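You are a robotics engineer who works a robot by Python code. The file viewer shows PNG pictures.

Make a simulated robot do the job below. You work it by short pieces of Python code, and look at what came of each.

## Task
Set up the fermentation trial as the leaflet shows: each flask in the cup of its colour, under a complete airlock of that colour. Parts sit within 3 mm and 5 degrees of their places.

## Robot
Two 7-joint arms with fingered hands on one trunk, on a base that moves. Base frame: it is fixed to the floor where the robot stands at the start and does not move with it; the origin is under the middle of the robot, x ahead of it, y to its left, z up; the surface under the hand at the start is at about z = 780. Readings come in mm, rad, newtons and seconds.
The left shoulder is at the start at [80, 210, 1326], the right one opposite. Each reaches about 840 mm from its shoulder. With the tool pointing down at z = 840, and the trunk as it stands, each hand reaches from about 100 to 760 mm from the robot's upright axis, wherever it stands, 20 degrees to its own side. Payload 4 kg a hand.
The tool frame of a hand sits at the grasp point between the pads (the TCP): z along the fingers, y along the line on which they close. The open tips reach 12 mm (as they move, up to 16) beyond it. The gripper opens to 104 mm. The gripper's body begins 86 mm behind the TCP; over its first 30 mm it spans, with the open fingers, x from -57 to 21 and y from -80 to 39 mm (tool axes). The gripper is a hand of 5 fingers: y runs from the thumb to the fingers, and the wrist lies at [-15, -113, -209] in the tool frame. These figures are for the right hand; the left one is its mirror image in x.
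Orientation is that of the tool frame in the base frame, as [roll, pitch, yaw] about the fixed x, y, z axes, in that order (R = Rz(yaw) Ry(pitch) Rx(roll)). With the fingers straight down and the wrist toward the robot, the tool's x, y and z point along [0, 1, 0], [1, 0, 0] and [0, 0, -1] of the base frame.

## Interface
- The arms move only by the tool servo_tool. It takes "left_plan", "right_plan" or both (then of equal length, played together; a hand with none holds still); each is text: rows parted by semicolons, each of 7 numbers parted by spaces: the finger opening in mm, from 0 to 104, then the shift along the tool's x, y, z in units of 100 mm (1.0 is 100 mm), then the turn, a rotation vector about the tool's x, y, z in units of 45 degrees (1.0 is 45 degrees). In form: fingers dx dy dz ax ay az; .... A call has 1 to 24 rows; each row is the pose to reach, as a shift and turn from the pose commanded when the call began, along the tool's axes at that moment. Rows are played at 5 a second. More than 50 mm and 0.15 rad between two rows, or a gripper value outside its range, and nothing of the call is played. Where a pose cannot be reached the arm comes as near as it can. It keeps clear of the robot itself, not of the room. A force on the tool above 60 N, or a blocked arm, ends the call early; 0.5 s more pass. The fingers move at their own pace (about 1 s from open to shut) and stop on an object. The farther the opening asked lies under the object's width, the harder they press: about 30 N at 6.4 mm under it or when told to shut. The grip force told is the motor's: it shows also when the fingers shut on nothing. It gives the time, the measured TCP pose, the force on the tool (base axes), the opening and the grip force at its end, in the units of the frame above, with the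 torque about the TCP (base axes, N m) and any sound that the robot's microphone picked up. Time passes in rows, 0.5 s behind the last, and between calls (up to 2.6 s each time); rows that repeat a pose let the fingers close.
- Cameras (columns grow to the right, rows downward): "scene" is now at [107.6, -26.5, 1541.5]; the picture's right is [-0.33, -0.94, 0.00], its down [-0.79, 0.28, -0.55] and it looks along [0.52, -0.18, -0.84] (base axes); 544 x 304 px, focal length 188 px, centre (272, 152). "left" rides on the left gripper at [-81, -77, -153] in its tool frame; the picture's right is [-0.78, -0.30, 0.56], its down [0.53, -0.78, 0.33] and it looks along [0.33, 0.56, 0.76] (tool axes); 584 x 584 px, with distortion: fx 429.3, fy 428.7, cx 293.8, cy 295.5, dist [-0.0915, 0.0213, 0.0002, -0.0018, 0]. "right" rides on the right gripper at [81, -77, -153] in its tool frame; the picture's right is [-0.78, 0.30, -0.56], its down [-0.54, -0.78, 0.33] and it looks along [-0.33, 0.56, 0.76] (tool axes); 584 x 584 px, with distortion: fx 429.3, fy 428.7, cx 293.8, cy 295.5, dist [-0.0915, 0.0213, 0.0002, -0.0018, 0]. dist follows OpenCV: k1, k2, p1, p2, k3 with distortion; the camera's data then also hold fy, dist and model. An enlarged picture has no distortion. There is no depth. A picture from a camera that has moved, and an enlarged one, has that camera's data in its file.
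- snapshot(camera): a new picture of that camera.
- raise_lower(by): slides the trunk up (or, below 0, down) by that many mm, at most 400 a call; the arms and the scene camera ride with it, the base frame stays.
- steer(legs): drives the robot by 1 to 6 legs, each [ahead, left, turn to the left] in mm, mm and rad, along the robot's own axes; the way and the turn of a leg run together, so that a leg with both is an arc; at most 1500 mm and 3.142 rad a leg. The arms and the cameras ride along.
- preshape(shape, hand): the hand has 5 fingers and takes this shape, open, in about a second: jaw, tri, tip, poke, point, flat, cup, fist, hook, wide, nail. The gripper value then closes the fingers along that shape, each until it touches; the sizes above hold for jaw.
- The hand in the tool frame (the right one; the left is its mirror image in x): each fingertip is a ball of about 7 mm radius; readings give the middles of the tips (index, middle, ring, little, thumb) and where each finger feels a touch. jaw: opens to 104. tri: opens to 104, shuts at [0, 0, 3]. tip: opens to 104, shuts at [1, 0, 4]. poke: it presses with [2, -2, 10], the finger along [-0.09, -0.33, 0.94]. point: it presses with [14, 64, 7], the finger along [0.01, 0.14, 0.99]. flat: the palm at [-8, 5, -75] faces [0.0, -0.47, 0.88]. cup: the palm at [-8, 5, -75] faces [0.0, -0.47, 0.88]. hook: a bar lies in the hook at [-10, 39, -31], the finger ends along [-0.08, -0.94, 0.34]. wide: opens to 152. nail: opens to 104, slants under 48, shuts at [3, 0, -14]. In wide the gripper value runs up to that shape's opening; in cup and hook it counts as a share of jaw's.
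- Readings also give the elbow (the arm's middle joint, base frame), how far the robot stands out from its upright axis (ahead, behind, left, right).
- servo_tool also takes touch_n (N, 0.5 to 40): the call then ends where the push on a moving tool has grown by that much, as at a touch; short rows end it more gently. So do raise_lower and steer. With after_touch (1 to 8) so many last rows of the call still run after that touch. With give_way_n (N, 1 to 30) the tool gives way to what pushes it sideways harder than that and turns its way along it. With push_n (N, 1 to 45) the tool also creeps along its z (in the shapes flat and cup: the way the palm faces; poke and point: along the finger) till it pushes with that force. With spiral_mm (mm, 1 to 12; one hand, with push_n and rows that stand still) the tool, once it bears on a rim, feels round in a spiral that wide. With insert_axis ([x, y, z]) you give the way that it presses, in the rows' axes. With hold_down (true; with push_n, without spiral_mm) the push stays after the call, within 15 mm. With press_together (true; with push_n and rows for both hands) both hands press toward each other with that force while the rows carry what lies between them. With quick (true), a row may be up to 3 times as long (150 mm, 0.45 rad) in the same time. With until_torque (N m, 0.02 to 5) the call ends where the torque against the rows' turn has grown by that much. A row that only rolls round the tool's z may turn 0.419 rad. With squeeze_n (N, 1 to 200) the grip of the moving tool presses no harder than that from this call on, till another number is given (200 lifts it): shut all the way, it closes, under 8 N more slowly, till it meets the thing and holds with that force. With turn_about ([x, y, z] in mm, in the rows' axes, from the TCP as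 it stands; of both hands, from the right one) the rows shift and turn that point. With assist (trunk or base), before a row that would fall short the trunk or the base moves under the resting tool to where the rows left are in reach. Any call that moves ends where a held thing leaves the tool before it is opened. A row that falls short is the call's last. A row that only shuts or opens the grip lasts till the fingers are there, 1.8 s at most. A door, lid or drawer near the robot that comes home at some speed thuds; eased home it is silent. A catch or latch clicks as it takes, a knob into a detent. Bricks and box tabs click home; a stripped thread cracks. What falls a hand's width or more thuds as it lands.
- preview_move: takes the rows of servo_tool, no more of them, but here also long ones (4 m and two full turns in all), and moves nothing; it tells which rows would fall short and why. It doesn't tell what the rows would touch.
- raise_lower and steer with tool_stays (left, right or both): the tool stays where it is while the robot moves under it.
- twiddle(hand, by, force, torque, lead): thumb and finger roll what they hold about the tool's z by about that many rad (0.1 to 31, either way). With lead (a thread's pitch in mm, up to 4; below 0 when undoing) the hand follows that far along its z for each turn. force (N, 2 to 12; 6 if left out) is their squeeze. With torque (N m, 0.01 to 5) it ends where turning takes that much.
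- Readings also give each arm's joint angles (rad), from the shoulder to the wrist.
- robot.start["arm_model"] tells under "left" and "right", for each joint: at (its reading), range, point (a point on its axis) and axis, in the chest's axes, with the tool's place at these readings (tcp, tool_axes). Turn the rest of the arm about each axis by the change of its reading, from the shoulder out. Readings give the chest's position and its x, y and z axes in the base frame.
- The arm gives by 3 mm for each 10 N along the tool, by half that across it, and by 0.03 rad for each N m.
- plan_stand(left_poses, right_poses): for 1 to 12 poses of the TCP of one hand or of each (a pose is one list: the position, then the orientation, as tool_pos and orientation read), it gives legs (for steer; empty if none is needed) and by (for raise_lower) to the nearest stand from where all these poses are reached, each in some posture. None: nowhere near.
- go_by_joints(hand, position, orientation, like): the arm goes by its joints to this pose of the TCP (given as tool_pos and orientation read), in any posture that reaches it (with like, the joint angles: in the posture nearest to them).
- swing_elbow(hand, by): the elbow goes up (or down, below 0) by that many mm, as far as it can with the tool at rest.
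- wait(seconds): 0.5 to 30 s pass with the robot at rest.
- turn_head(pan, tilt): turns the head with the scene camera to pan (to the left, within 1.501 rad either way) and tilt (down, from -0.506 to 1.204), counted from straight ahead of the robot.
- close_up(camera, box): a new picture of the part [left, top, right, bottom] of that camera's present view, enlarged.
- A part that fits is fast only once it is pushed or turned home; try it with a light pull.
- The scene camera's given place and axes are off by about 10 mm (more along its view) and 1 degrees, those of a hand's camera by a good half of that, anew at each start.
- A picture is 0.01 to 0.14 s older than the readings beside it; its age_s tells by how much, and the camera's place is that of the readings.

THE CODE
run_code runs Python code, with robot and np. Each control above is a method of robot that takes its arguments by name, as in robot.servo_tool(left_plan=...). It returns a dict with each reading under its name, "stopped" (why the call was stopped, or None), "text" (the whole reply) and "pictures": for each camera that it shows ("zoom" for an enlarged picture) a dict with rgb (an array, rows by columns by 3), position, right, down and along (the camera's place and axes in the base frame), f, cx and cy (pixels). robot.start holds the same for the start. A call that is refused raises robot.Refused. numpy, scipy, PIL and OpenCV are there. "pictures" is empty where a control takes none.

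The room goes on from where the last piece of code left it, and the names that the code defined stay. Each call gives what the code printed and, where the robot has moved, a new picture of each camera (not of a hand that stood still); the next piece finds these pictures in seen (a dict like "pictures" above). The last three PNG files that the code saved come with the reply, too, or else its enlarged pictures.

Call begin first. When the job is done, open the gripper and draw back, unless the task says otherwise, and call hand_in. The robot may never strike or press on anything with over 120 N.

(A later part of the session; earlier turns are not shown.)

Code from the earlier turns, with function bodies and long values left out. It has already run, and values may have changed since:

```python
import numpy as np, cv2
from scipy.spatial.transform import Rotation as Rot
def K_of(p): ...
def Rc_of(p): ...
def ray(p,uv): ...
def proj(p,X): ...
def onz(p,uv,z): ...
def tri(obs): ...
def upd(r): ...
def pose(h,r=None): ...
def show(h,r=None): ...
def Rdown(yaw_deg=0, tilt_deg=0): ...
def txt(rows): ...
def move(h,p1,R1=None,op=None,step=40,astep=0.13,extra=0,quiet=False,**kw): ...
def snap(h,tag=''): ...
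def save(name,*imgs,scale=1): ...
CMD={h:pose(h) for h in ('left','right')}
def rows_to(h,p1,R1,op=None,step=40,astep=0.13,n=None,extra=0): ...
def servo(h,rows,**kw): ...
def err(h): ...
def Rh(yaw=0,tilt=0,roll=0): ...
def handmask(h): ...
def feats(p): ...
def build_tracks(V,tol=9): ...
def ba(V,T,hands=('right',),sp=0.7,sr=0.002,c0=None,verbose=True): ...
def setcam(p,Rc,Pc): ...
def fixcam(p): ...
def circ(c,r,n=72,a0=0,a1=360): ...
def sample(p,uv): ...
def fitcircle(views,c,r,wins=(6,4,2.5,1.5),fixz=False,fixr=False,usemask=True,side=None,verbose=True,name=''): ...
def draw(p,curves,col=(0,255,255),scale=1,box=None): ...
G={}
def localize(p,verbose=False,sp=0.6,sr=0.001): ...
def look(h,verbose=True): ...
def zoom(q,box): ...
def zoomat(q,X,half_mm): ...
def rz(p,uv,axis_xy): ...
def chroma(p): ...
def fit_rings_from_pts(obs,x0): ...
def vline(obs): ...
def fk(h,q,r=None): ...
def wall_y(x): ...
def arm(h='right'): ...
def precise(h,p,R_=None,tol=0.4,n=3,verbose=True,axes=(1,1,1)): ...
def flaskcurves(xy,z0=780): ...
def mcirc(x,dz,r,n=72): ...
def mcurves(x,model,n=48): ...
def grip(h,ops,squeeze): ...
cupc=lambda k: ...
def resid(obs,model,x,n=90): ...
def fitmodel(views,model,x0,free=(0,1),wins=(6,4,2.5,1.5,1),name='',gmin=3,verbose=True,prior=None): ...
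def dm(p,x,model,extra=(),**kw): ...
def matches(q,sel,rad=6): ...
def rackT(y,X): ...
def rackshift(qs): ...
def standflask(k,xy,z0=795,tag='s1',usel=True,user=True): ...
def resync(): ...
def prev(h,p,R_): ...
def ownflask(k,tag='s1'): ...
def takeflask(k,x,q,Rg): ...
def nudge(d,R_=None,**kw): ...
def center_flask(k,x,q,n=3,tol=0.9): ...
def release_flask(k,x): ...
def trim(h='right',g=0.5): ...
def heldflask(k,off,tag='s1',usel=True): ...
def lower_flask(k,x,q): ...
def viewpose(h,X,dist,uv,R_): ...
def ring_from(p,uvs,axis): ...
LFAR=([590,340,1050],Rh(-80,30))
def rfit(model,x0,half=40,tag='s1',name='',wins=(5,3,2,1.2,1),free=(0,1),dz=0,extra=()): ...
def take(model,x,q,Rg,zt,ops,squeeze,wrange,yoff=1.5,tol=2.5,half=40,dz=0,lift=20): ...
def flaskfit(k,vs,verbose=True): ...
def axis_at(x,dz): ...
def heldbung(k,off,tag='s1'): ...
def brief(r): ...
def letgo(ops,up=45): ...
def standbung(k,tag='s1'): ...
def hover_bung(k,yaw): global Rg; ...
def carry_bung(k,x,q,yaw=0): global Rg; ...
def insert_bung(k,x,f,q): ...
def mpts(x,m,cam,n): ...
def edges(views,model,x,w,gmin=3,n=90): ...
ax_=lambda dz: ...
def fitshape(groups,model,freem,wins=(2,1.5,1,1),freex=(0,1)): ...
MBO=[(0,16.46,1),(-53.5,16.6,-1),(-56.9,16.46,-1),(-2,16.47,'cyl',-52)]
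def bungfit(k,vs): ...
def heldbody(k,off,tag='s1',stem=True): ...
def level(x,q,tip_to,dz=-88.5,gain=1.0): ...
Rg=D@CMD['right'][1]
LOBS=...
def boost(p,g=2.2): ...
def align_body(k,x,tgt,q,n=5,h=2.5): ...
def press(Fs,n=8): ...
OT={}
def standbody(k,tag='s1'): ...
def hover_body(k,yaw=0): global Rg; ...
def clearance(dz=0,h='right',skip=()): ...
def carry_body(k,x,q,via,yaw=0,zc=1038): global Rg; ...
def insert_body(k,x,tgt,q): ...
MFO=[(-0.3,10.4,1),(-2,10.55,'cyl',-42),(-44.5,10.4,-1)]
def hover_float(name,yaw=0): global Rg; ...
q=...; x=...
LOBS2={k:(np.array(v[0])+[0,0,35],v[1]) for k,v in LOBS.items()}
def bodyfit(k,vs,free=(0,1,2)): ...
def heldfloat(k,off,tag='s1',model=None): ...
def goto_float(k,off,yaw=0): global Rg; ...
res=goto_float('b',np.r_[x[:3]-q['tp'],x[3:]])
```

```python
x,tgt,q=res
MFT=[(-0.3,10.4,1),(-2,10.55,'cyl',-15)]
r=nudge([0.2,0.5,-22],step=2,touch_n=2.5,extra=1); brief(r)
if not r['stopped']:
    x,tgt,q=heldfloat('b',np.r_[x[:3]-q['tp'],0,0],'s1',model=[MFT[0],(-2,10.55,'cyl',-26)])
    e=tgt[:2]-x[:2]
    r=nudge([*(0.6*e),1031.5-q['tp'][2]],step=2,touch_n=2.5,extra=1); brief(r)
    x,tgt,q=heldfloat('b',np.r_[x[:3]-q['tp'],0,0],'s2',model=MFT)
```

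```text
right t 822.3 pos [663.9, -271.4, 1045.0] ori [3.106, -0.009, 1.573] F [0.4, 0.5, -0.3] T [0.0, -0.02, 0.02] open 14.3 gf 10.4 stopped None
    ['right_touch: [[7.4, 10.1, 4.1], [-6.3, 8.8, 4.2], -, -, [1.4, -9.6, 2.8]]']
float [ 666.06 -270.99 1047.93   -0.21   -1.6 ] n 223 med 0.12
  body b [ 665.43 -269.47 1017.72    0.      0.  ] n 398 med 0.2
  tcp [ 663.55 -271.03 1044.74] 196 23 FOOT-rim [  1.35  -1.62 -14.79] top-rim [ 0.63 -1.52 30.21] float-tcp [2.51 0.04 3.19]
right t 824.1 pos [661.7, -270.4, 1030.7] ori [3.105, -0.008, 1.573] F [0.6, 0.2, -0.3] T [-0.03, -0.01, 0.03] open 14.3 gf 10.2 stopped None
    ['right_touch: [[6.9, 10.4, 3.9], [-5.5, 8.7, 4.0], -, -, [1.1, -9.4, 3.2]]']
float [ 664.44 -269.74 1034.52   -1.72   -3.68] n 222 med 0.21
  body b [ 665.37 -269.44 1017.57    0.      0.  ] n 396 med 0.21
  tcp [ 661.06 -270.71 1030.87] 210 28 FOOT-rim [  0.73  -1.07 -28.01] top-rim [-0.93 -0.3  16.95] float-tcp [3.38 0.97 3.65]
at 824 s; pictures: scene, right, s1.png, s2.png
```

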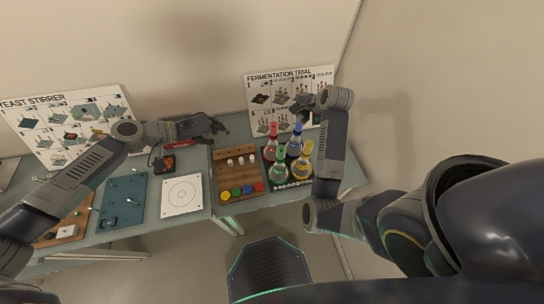

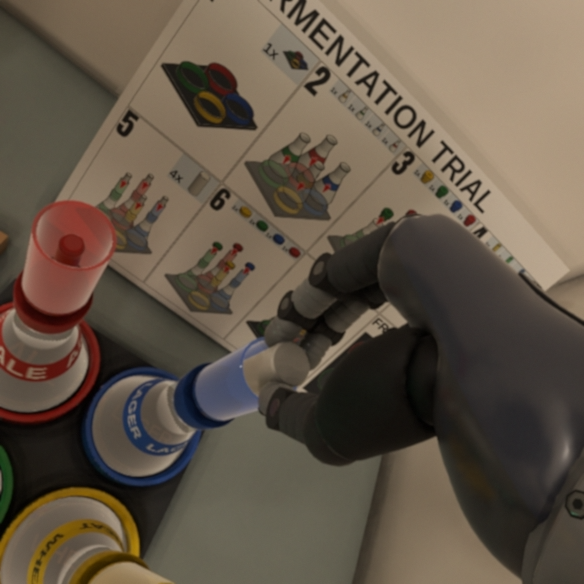

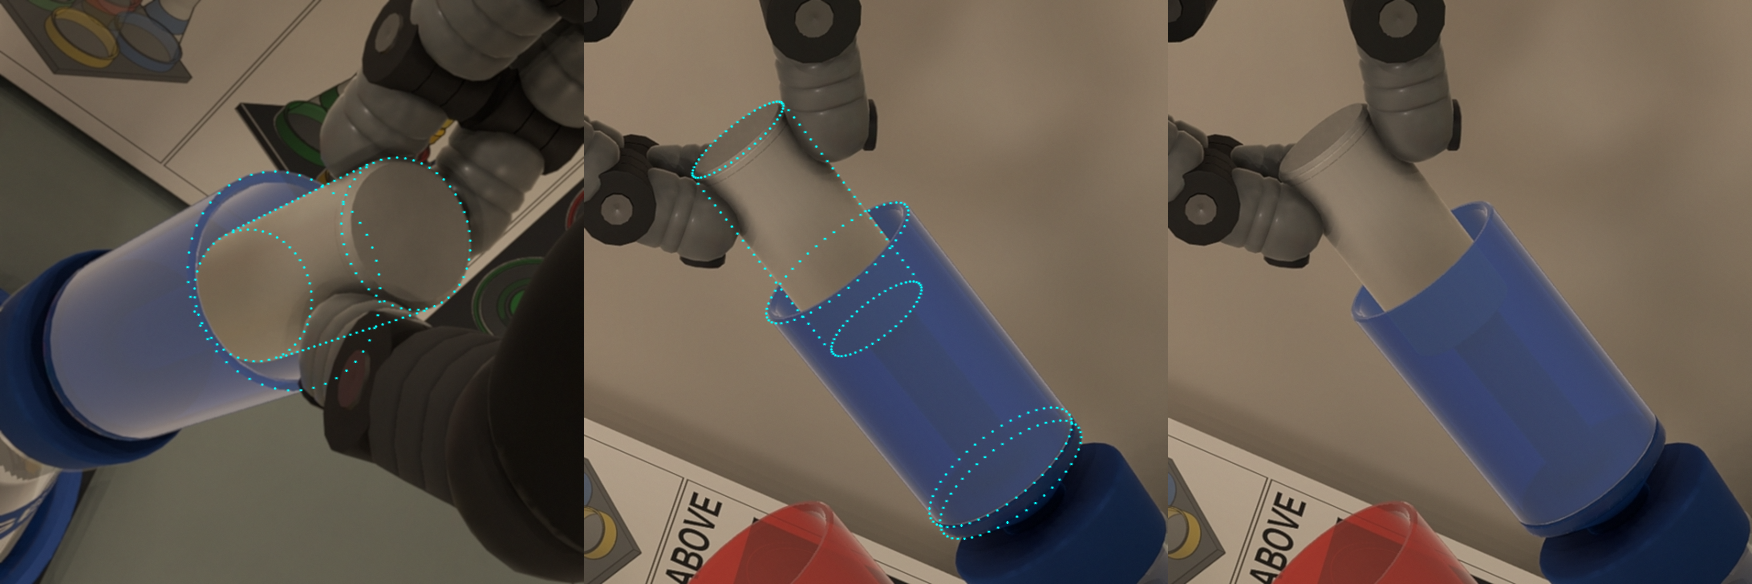

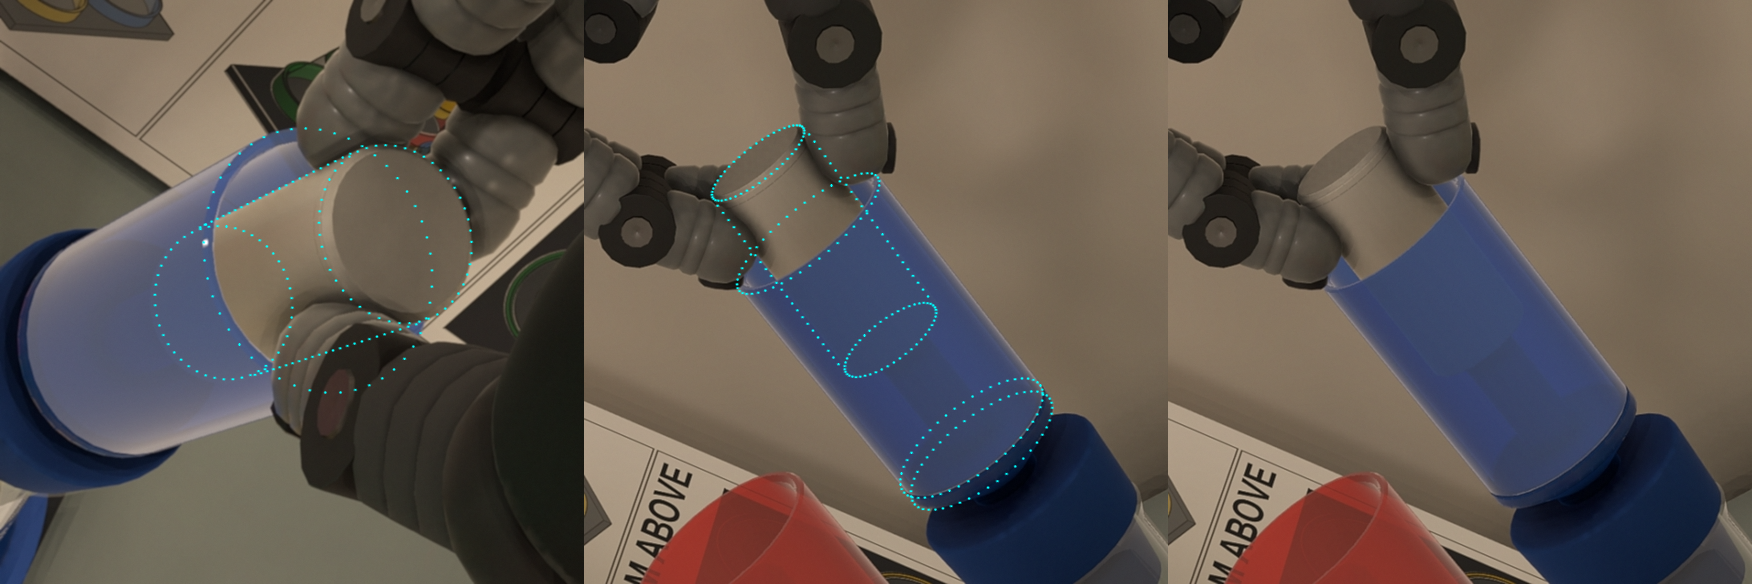

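```python
letgo((16,20,24,28,28),up=30)
def standfloat(k,tag='s1'):
    q=look('right',False); ql=look('left',False); x0=OT[k]
    a=zoomat(q,x0-[0,0,22],40); b=zoomat(ql,x0-[0,0,28],45)
    g=fitmodel([a,b],MBO,x0,free=range(5),wins=(2.5,1.5,1,1),name='  body '+k,prior=[3,3,3,3,3]); OT[k]=g[:3]
    x=fitmodel([a],[(0,10.0,1)],np.r_[g[:2],g[2]-8],free=(0,1,2),wins=(6,4,2,1),name='  float top',prior=[1,1,20,1,1]); print('  float top-rim',x[:3]-g[:3])
    save(tag,boost(dm(a,x,MFO[:1])),boost(dm(b,x,[(0,10.5,0),(-45,10.5,0)])),boost(b)); return x
standfloat('b')
```

```text
right t 825.9 pos [661.7, -270.4, 1030.8] ori [3.105, -0.008, 1.573] F [-0.5, -0.3, 0.1] T [0.01, 0.03, 0.02] open 28.1 gf 0.1 stopped None
    ['right_mean force: [0.11, -0.11, 0.04]']
right t 826.9 pos [663.2, -268.9, 1063.4] ori [3.105, -0.008, 1.573] F [0.8, 0.6, 0.0] T [0.04, -0.01, 0.02] open 28.1 gf 0.2 stopped None
  body b [ 665.52 -269.66 1017.63    0.09    0.3 ] n 439 med 0.11
  float top [ 660.37 -267.91 1021.5     0.      0.  ] n 50 med 0.01
  float top-rim [-5.15  1.76  3.86]
Traceback (most recent call last):
  File "code87", line 9, in <module>
    standfloat('b')
    ~~~~~~~~~~^^^^^
  File "code87", line 8, in standfloat
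    save(tag,boost(dm(a,x,MFO[:1])),boost(dm(b,x,[(0,10.5,0),(-45,10.5,0)])),boost(b)); return x
             ~~~~~^^^^^^^^^^^^^^^^^
  File "code73", line 3, in boost
    q=dict(p); q.pop('f32',None); q['rgb']=np.clip(255*(p['rgb']/255.)**0.7*1.3,0,255).astype(np.uint8); return q
ValueError: dictionary update sequence element #0 has length 584; 2 is required
at 827 s; pictures: scene, right, 952_zoom.png, 953_zoom.png
```

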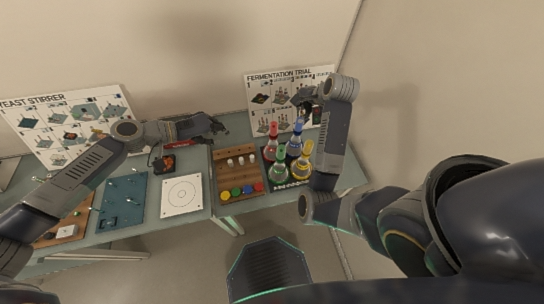

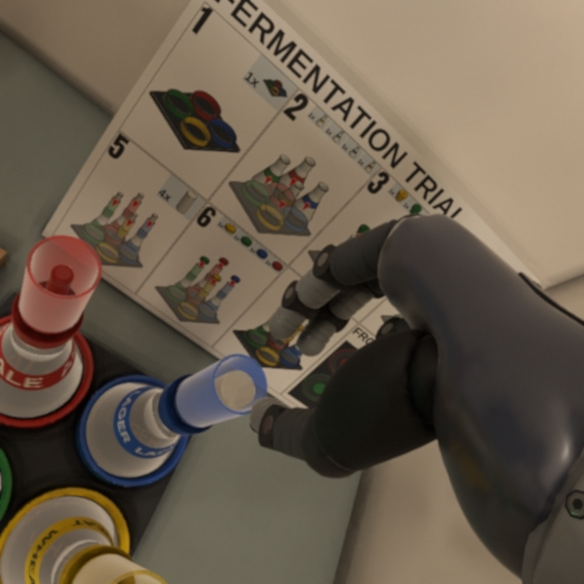

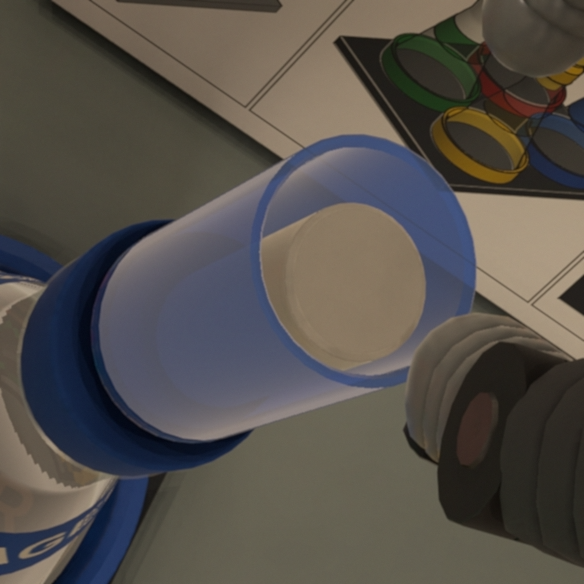

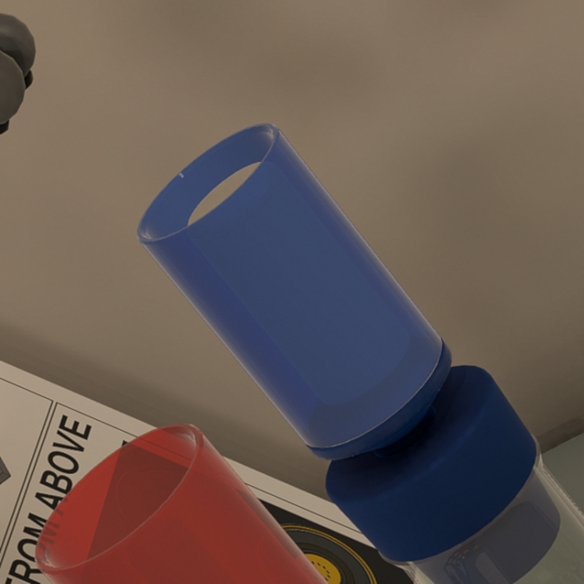

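```python
def boost(p):
    if isinstance(p,dict):
        q=dict(p); q.pop('f32',None); q['rgb']=boost(p['rgb']); return q
    return np.clip(255*(p/255.)**0.7*1.3,0,255).astype(np.uint8)
def standfloat(k,tag='s1'):
    q=look('right',False); ql=look('left',False); x0=OT[k]
    a=zoomat(q,x0-[0,0,22],40); b=zoomat(ql,x0-[0,0,28],45)
    g=fitmodel([a,b],MBO,x0,free=range(5),wins=(2.5,1.5,1,1),name='  body '+k,prior=[3,3,3,3,3]); OT[k]=g[:3]
    x=fitmodel([a,b],[(-0.3,10.4,1)],np.r_[g[:2],g[2]-4.5],free=(0,1,2),wins=(4,3,2,1),verbose=False,prior=[2,2,3,1,1])
    x=fitmodel([a,b],[(-0.3,10.4,1),(-12,10.55,'cyl',-42),(-44.5,10.4,-1)],x,free=range(5),wins=(2,1.5,1),name='  float',gmin=0.8,prior=[2,2,3,3,3]); print('  float top-rim',x[:3]-g[:3],'foot',axis_at(x,-45)-axis_at(g,-49.5))
    save(tag,dm(boost(a),x,MFO),dm(boost(b),x,MFO),boost(b)); return x
standfloat('b')
```

```text
body b [ 665.51 -269.56 1017.64    0.06    0.27] n 441 med 0.12
  float [ 664.25 -271.48 1012.52    0.26    0.29] n 333 med 0.05
  float top-rim [-1.26 -1.92 -5.12] foot [-1.26 -1.83 -0.62]
at 827 s; pictures: s1.png
```

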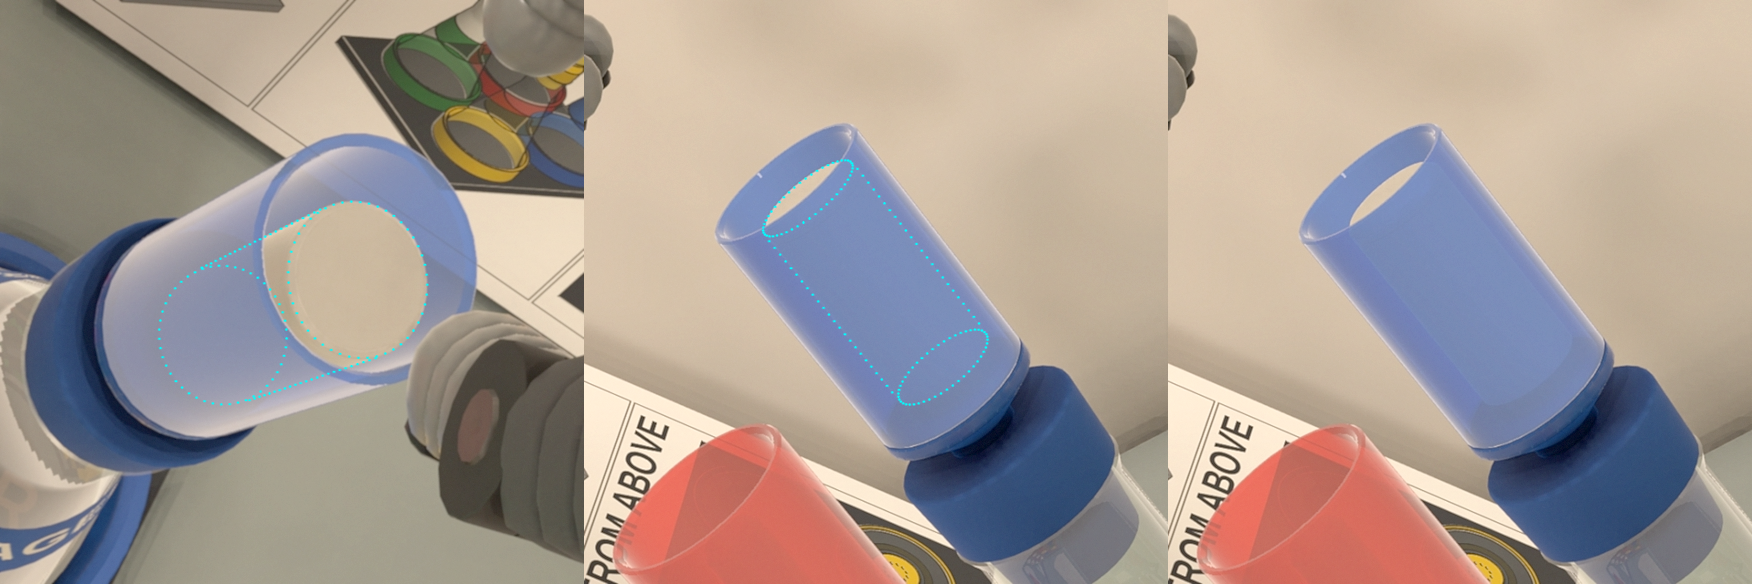

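```python
def fetch_float(name,k,pyaw=0,yaw=0):
    global Rg
    x,q=hover_float(name,pyaw)
    if x is None or np.linalg.norm(x[:2]-G[name][:2])>4: print('moved?'); return None
    res=take(MFO,x,q,Rg,829.5,[34,30,26,22,10,0,0,0],10,(9,22),yoff=1.5,half=36,dz=-15,lift=0,tol=1.8)
    if not res: return None
    r=nudge([0,0,30],step=3,extra=1,touch_n=4); brief(r)
    if r['stopped']: return None
    trim(g=0.3); p=CMD['right'][0]; move('right',[p[0],p[1],1085],Rg,step=25,quiet=True); trim(g=0.3)
    R0=Rh(yaw); return goto_float(k,np.r_[2.2*R0[:2,1]+0.5*R0[:2,0],4,0,0],yaw)
def insert_float(k,x,tgt,q):
    for i in range(4):
        e=axis_at(x,-45)-tgt
        if np.linalg.norm(e[:2])<1.2 and np.linalg.norm(x[3:])<2.5: break
        d,Rn,off=level(x,q,tgt+[0,0,3],dz=-45,gain=0.9 if np.linalg.norm(x[3:])>1.5 else 0)
        nudge(d*[0.9,0.9,1],Rn,step=3,extra=1,quiet=True); x,tgt,q=heldfloat(k,off)
    e=axis_at(x,-45)-tgt
    if np.linalg.norm(e[:2])>2: print('not aligned'); return False
    r=nudge([*(-0.5*e[:2]),-e[2]-15],step=2,touch_n=2.5,extra=1); brief(r)
    if r['stopped']: return False
    x,tgt,q=heldfloat(k,np.r_[x[:3]-q['tp'],x[3:]],'s1',model=[MFT[0],(-2,10.55,'cyl',-26)])
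    e=tgt[:2]-axis_at(x,-20)[:2]
    r=nudge([*(0.6*e),1031.8-q['tp'][2]],step=2,touch_n=2.5,extra=1); brief(r)
    x,tgt,q=heldfloat(k,np.r_[x[:3]-q['tp'],x[3:]],'s1',model=MFT)
    if x[2]-tgt[2]>22: print('high'); return False
    for i in range(2):
        e=tgt[:2]-axis_at(x,-12)[:2]
        if np.linalg.norm(e)<1.0: break
        nudge([*(0.8*e),0.5*(1031.8-q['tp'][2])],extra=1,quiet=True); x,tgt,q=heldfloat(k,np.r_[x[:3]-q['tp'],x[3:]],'s1',model=MFT)
    letgo((16,20,24,28,28),up=32); standfloat(k,'s2'); return True
res=fetch_float('fl2','y')
if res: print(insert_float('y',*res))
```

```text
clearance (arm, hand box) {'g': (93, 116), 'y': (179, 215), 'b': (224, 218), 'r': (123, 118)}
right t 835.6 pos [666.2, 38.1, 862.3] ori [3.141, 0.003, 1.57] F [0.2, 0.5, 0.7] T [-0.01, 0.02, -0.06] open 41.2 gf 0.0 stopped None
right q [-0.731, 0.459, 0.22, 1.005, -0.503, -0.922, 0.698] elbow [ 293. -128. 1089.] wrist [ 552.   25. 1073.] wall gap of joint centres 352 stands out [601.0, 270.0, 596.0, 299.0] chest z 1366.0
  clearance (arm, hand box) {'g': (93, 116), 'y': (178, 215), 'b': (224, 218), 'r': (124, 118)}
float [664.64  37.24 833.     0.     0.  ] n 178 med 0.1
  tcp [666.2  38.1 862.3] 6 part-tcp [ -1.56  -0.86 -29.3 ] moved [-2.13 -0.61]
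right t 837.3 pos [663.6, 36.2, 831.3] ori [3.141, 0.003, 1.57] F [0.1, -0.7, 0.4] T [0.0, 0.02, -0.01] open 41.2 gf 0.1 stopped None
at grip [667.05  37.23 833.     0.     0.  ] n 178 med 0.01
  tcp [663.6  36.2 831.3] 0 part-tcp [3.45 1.03 1.7 ] moved [ 2.41 -0.01]
right t 837.8 pos [664.6, 38.5, 828.2] ori [3.141, 0.001, 1.57] F [-0.1, 0.2, 0.2] T [0.03, 0.01, -0.02] open 41.2 gf 0.1 stopped None
at grip [664.97  37.5  833.     0.     0.  ] n 178 med 0.11
  tcp [664.6  38.5 828.2] 0 part-tcp [ 0.37 -1.    4.8 ] moved [-2.08  0.27]
right t 841.2 pos [664.4, 38.4, 828.1] ori [3.141, 0.003, 1.57] F [0.5, -0.1, 0.7] T [0.01, 0.0, 0.0] open 16.1 gf 9.7 stopped None
[[8.8, 13.1, 3.5], [-8.9, 16.4, 2.5], [-24.7, -6.7, -62.7], [-36.2, -6.2, -68.8], [0.4, -12.8, 2.3]] [('right_touch', [[6.4, 8.3, 3.0], [-6.9, 11.2, 3.5], None, None, [-1.3, -8.2, 2.0]])]
right t 843.8 pos [664.6, 38.0, 859.6] ori [3.141, 0.003, 1.57] F [-0.4, 0.1, -0.5] T [0.0, 0.03, 0.02] open 15.5 gf 10.1 stopped None
    ['right_touch: [[5.9, 9.4, 3.2], [-6.5, 11.1, 2.9], -, -, [-0.4, -6.7, 1.0]]']
right t 850.5 pos [552.9, -263.3, 1066.2] ori [3.14, -0.004, 1.571] F [-0.4, 1.0, 0.0] T [0.03, 0.02, 0.01] open 14.8 gf 10.0 stopped None
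right q [-0.237, 0.169, 0.572, 2.135, 0.126, -1.665, -0.307] elbow [ 239. -190. 1066.] wrist [ 436. -278. 1275.] wall gap of joint centres 294 stands out [518.0, 270.0, 596.0, 324.0] chest z 1364.4
float [ 555.24 -265.75 1070.82    0.5     3.05] n 321 med 0.15
  body y [ 554.9  -263.1  1018.07    0.      0.  ] n 413 med 0.1
  tcp [ 552.57 -262.68 1067.91] 238 35 FOOT-rim [-1.03 -2.42  7.77] top-rim [ 0.34 -2.64 52.75] float-tcp [ 2.67 -3.07  2.9 ]
float [ 555.27 -263.48 1065.3    -0.15    1.39] n 323 med 0.1
  body y [ 554.99 -263.12 1018.15    0.      0.  ] n 396 med 0.1
  tcp [ 551.9  -260.56 1061.09] 228 42 FOOT-rim [-0.35 -0.42  2.16] top-rim [ 0.28 -0.35 47.15] float-tcp [ 3.36 -2.92  4.21]
right t 856.8 pos [552.2, -260.4, 1043.8] ori [3.121, 0.005, 1.571] F [0.4, 0.9, 0.2] T [-0.01, -0.03, 0.02] open 14.8 gf 9.7 stopped None
    ['right_touch: [[6.0, 9.1, 4.8], [-7.3, 11.7, 2.8], -, -, [-1.4, -7.5, 1.6]]']
float [ 556.24 -264.06 1047.6    -2.14   -1.95] n 227 med 0.18
  body y [ 555.02 -263.23 1017.95    0.      0.  ] n 409 med 0.09
  tcp [ 550.87 -259.86 1045.26] 235 36 FOOT-rim [  2.1   -1.79 -15.33] top-rim [ 1.22 -0.83 29.65] float-tcp [ 5.37 -4.2   2.34]
right t 858.6 pos [551.5, -259.9, 1029.5] ori [3.119, 0.003, 1.57] F [0.6, 0.4, 0.4] T [0.02, -0.02, 0.01] open 14.8 gf 10.2 stopped None
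    ['right_touch: [[6.8, 9.6, 4.8], [-6.8, 10.5, 3.2], -, -, [-1.0, -6.5, 2.2]]']
float [ 555.47 -262.9  1034.04   -4.97   -0.11] n 223 med 0.23
  body y [ 555.05 -263.25 1018.14    0.      0.  ] n 358 med 0.09
  tcp [ 552.02 -260.63 1030.15] 219 38 FOOT-rim [  0.47  -1.89 -29.04] top-rim [ 0.42  0.35 15.9 ] float-tcp [ 3.45 -2.28  3.89]
right t 860.6 pos [551.3, -260.3, 1029.0] ori [3.119, 0.003, 1.57] F [0.3, 0.1, 0.0] T [0.03, 0.01, -0.01] open 29.8 gf 0.0 stopped None
    ['right_mean force: [-0.3, 0.23, 0.69]']
right t 861.7 pos [551.7, -260.9, 1063.1] ori [3.119, 0.005, 1.57] F [-0.5, 0.2, -1.0] T [0.0, 0.04, -0.01] open 29.8 gf 0.1 stopped None
  body y [ 555.07 -263.22 1018.02    0.13    0.24] n 441 med 0.1
  float [ 554.69 -262.19 1012.78   -0.04    0.06] n 349 med 0.06
  float top-rim [-0.38  1.03 -5.24] foot [-0.29  0.95 -0.74]
True
at 862 s; pictures: scene, right, left, s1.png, s2.png
```

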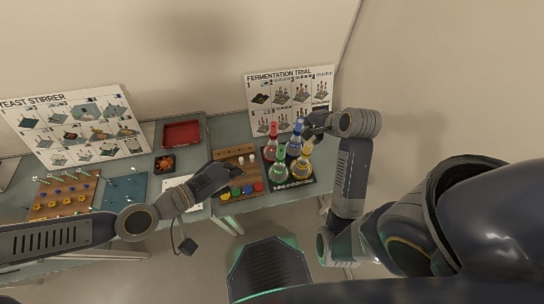

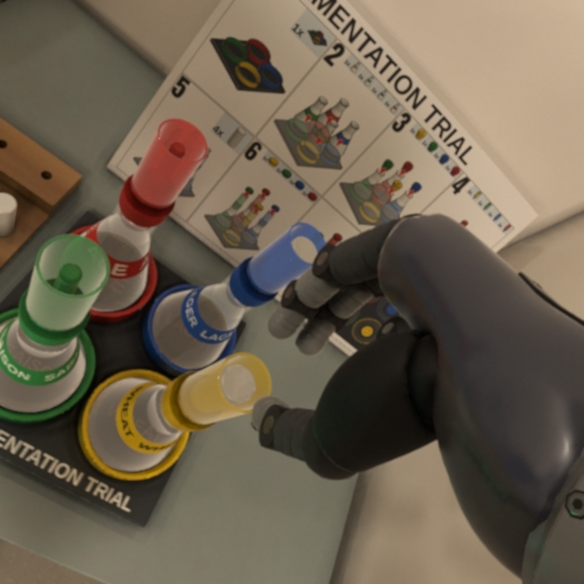

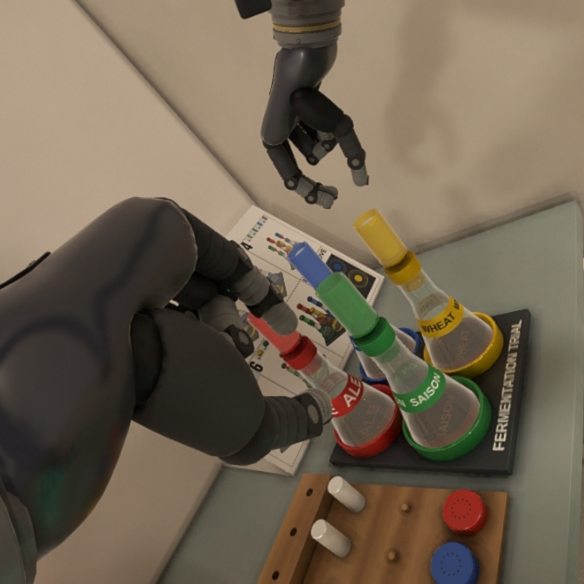

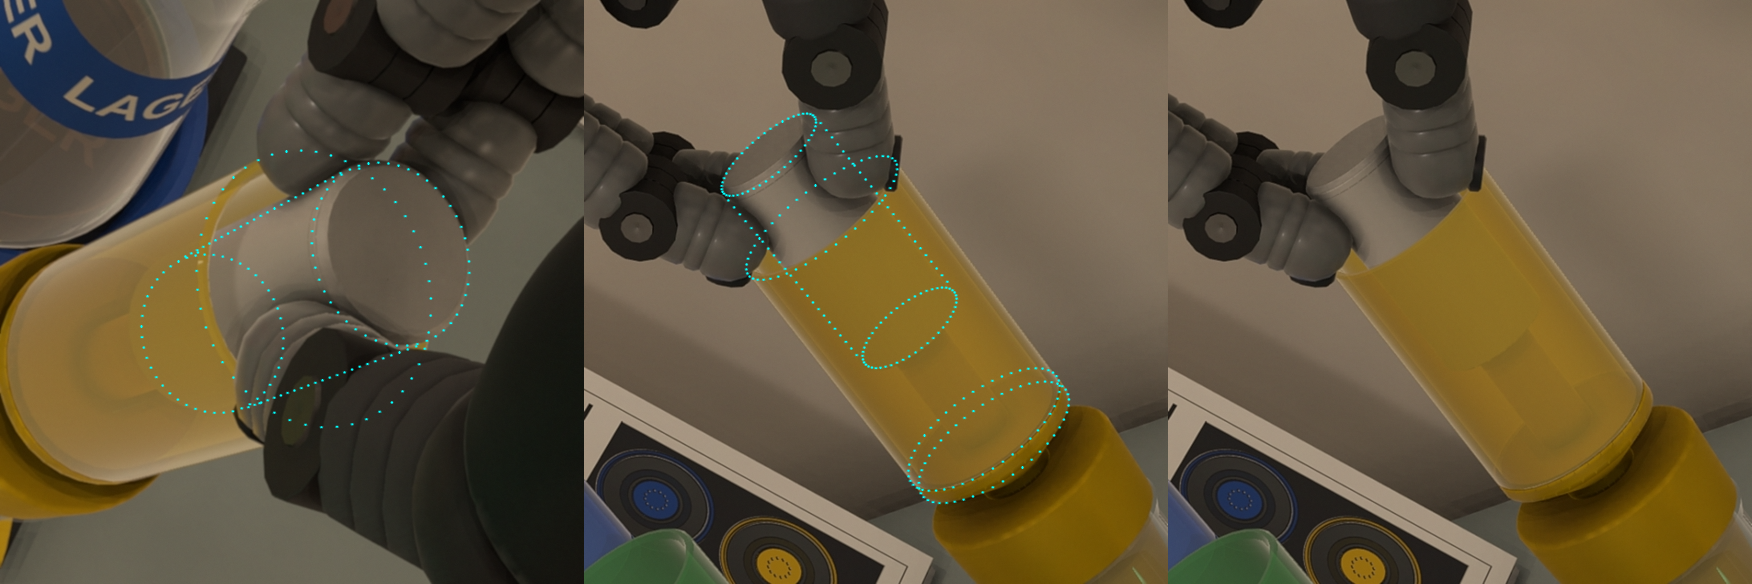

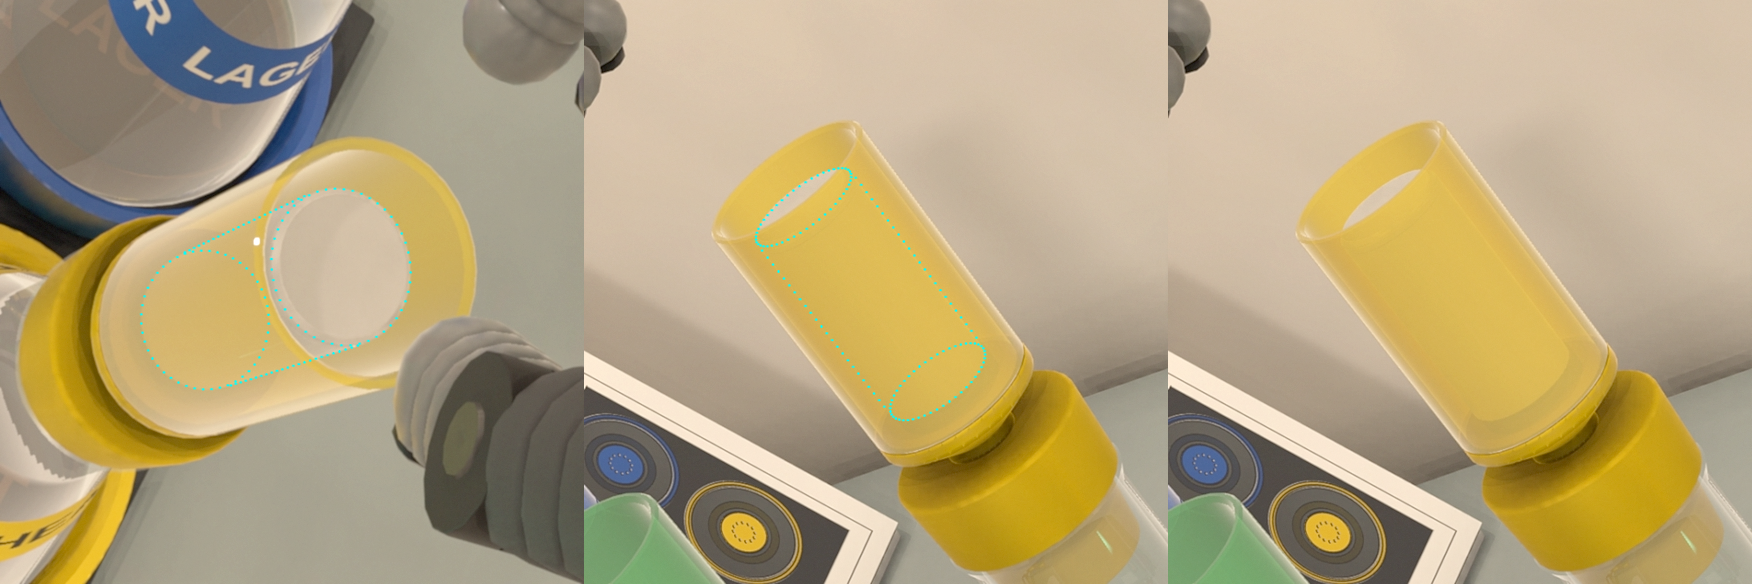

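```python
res=fetch_float('fl3','r',pyaw=-5)
if res: print(insert_float('r',*res))
```

```text
clearance (arm, hand box) {'g': (65, 74), 'y': (155, 173), 'b': (180, 170), 'r': (81, 69)}
right t 870.6 pos [662.2, -10.9, 863.1] ori [3.139, -0.001, 1.486] F [1.2, -0.2, -0.3] T [-0.01, -0.02, 0.04] open 43.3 gf 0.0 stopped None
right q [-0.714, 0.368, 0.29, 1.131, -0.492, -0.942, 0.679] elbow [ 274. -144. 1079.] wrist [ 546.  -16. 1073.] wall gap of joint centres 352 stands out [596.0, 270.0, 596.0, 299.0] chest z 1365.7
  clearance (arm, hand box) {'g': (64, 74), 'y': (154, 173), 'b': (180, 170), 'r': (82, 69)}
float [664.77 -12.84 833.     0.     0.  ] n 178 med 0.0
  tcp [662.61  -9.98 863.8 ] 20 part-tcp [  2.16  -2.86 -30.8 ] moved [-0.02 -0.69]
right t 872.4 pos [663.0, -13.2, 829.5] ori [3.139, -0.001, 1.486] F [-0.1, -0.1, 0.0] T [0.0, -0.02, 0.0] open 43.3 gf 0.0 stopped None
at grip [665.18 -12.6  833.     0.     0.  ] n 178 med 0.06
  tcp [663.76 -12.51 829.69] 21 part-tcp [ 1.42 -0.08  3.31] moved [0.41 0.24]
right t 876.3 pos [662.9, -13.2, 829.8] ori [3.139, -0.001, 1.486] F [-0.3, 0.6, 0.6] T [-0.02, -0.01, -0.01] open 16.0 gf 10.1 stopped None
[[7.4, 18.4, 4.1], [-9.7, 12.6, 2.5], [-25.5, -6.5, -63.8], [-35.1, -7.4, -70.7], [0.6, -11.4, 2.3]] [('right_touch', [[7.4, 14.5, 3.5], [-2.7, 10.9, 2.9], None, None, [2.0, -4.5, 1.2]])]
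right t 879.1 pos [663.6, -12.9, 860.2] ori [3.139, -0.001, 1.486] F [0.0, -0.3, 0.3] T [0.02, 0.01, 0.04] open 12.7 gf 10.2 stopped None
    ['right_touch: [[7.2, 13.5, 4.2], [-3.2, 7.7, 0.0], -, -, [1.7, -6.9, 2.0]]']
right t 884.2 pos [668.7, -166.1, 1065.6] ori [-3.14, -0.004, 1.569] F [-0.3, -0.4, 0.1] T [-0.02, -0.02, -0.01] open 13.0 gf 10.2 stopped None
right q [-0.407, 0.476, 0.415, 1.737, -0.162, -1.52, -0.079] elbow [ 317. -153. 1092.] wrist [ 553. -180. 1276.] wall gap of joint centres 351 stands out [593.0, 270.0, 596.0, 293.0] chest z 1366.6
float [ 676.02 -166.95 1066.32   -3.68    4.71] n 273 med 0.18
  body r [ 672.61 -165.24 1017.79    0.      0.  ] n 399 med 0.11
  tcp [ 668.94 -166.62 1066.31] 95 54 FOOT-rim [ 1.3  -3.36  3.61] top-rim [ 3.41 -1.71 48.53] float-tcp [ 7.09 -0.33  0.01]
float [ 671.5  -160.39 1067.77   -1.88    1.64] n 337 med 0.18
  body r [ 672.54 -165.21 1017.85    0.      0.  ] n 399 med 0.1
  tcp [ 666.93 -162.92 1063.44] 97 59 FOOT-rim [-1.79  3.97  4.93] top-rim [-1.05  4.82 49.92] float-tcp [4.57 2.52 4.33]
float [ 672.62 -164.11 1065.58    0.13    0.21] n 344 med 0.11
  body r [ 672.5  -165.22 1017.87    0.      0.  ] n 393 med 0.1
  tcp [ 668.68 -168.1  1064.6 ] 89 61 FOOT-rim [0.03 1.17 2.71] top-rim [ 0.13  1.11 47.71] float-tcp [3.95 3.99 0.98]
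right t 889.9 pos [668.5, -169.7, 1045.5] ori [3.085, -0.052, 1.571] F [-0.4, -0.7, -0.5] T [0.03, 0.01, 0.0] open 13.4 gf 10.5 stopped None
    ['right_touch: [[7.0, 13.1, 3.5], [-3.6, 8.2, 2.2], -, -, [2.5, -6.1, 2.7]]']
float [ 672.24 -164.62 1047.74   -5.     -4.84] n 237 med 0.1
  body r [ 672.68 -165.41 1017.8     0.      0.  ] n 387 med 0.1
  tcp [ 668.56 -169.93 1045.76] 111 56 FOOT-rim [  1.73  -1.46 -14.95] top-rim [-0.45  0.79 29.94] float-tcp [3.68 5.3  1.97]
right t 891.9 pos [668.4, -170.1, 1030.1] ori [3.085, -0.052, 1.571] F [0.2, -0.6, 0.2] T [-0.01, -0.01, -0.02] open 13.4 gf 9.6 stopped None
    ['right_touch: [[7.2, 12.3, 4.2], [-2.6, 7.7, 1.6], -, -, [2.1, -6.1, 2.0]]']
float [ 671.55 -164.72 1033.12   -5.42   -5.28] n 226 med 0.11
  body r [ 672.65 -165.43 1017.66    0.      0.  ] n 396 med 0.1
  tcp [ 668.71 -169.62 1029.97] 109 61 FOOT-rim [  1.27  -1.73 -29.41] top-rim [-1.1   0.7  15.46] float-tcp [2.84 4.9  3.15]
right t 893.8 pos [668.3, -170.2, 1030.1] ori [3.085, -0.052, 1.571] F [-0.5, -0.4, 0.5] T [-0.03, -0.01, 0.0] open 26.9 gf 0.1 stopped None
    ['right_mean force: [-0.06, 0.12, 0.05]']
right t 894.8 pos [667.9, -171.0, 1063.1] ori [3.085, -0.052, 1.571] F [0.6, 0.6, 0.5] T [-0.02, 0.02, -0.01] open 26.9 gf 0.1 stopped None
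  body r [ 672.84 -165.15 1017.89    0.2     0.59] n 435 med 0.11
  float [ 672.48 -164.52 1012.74    0.12    0.36] n 350 med 0.08
  float top-rim [-0.36  0.64 -5.15] foot [-0.23  0.59 -0.65]
True
at 895 s; pictures: scene, right, left, s1.png, s2.png
```

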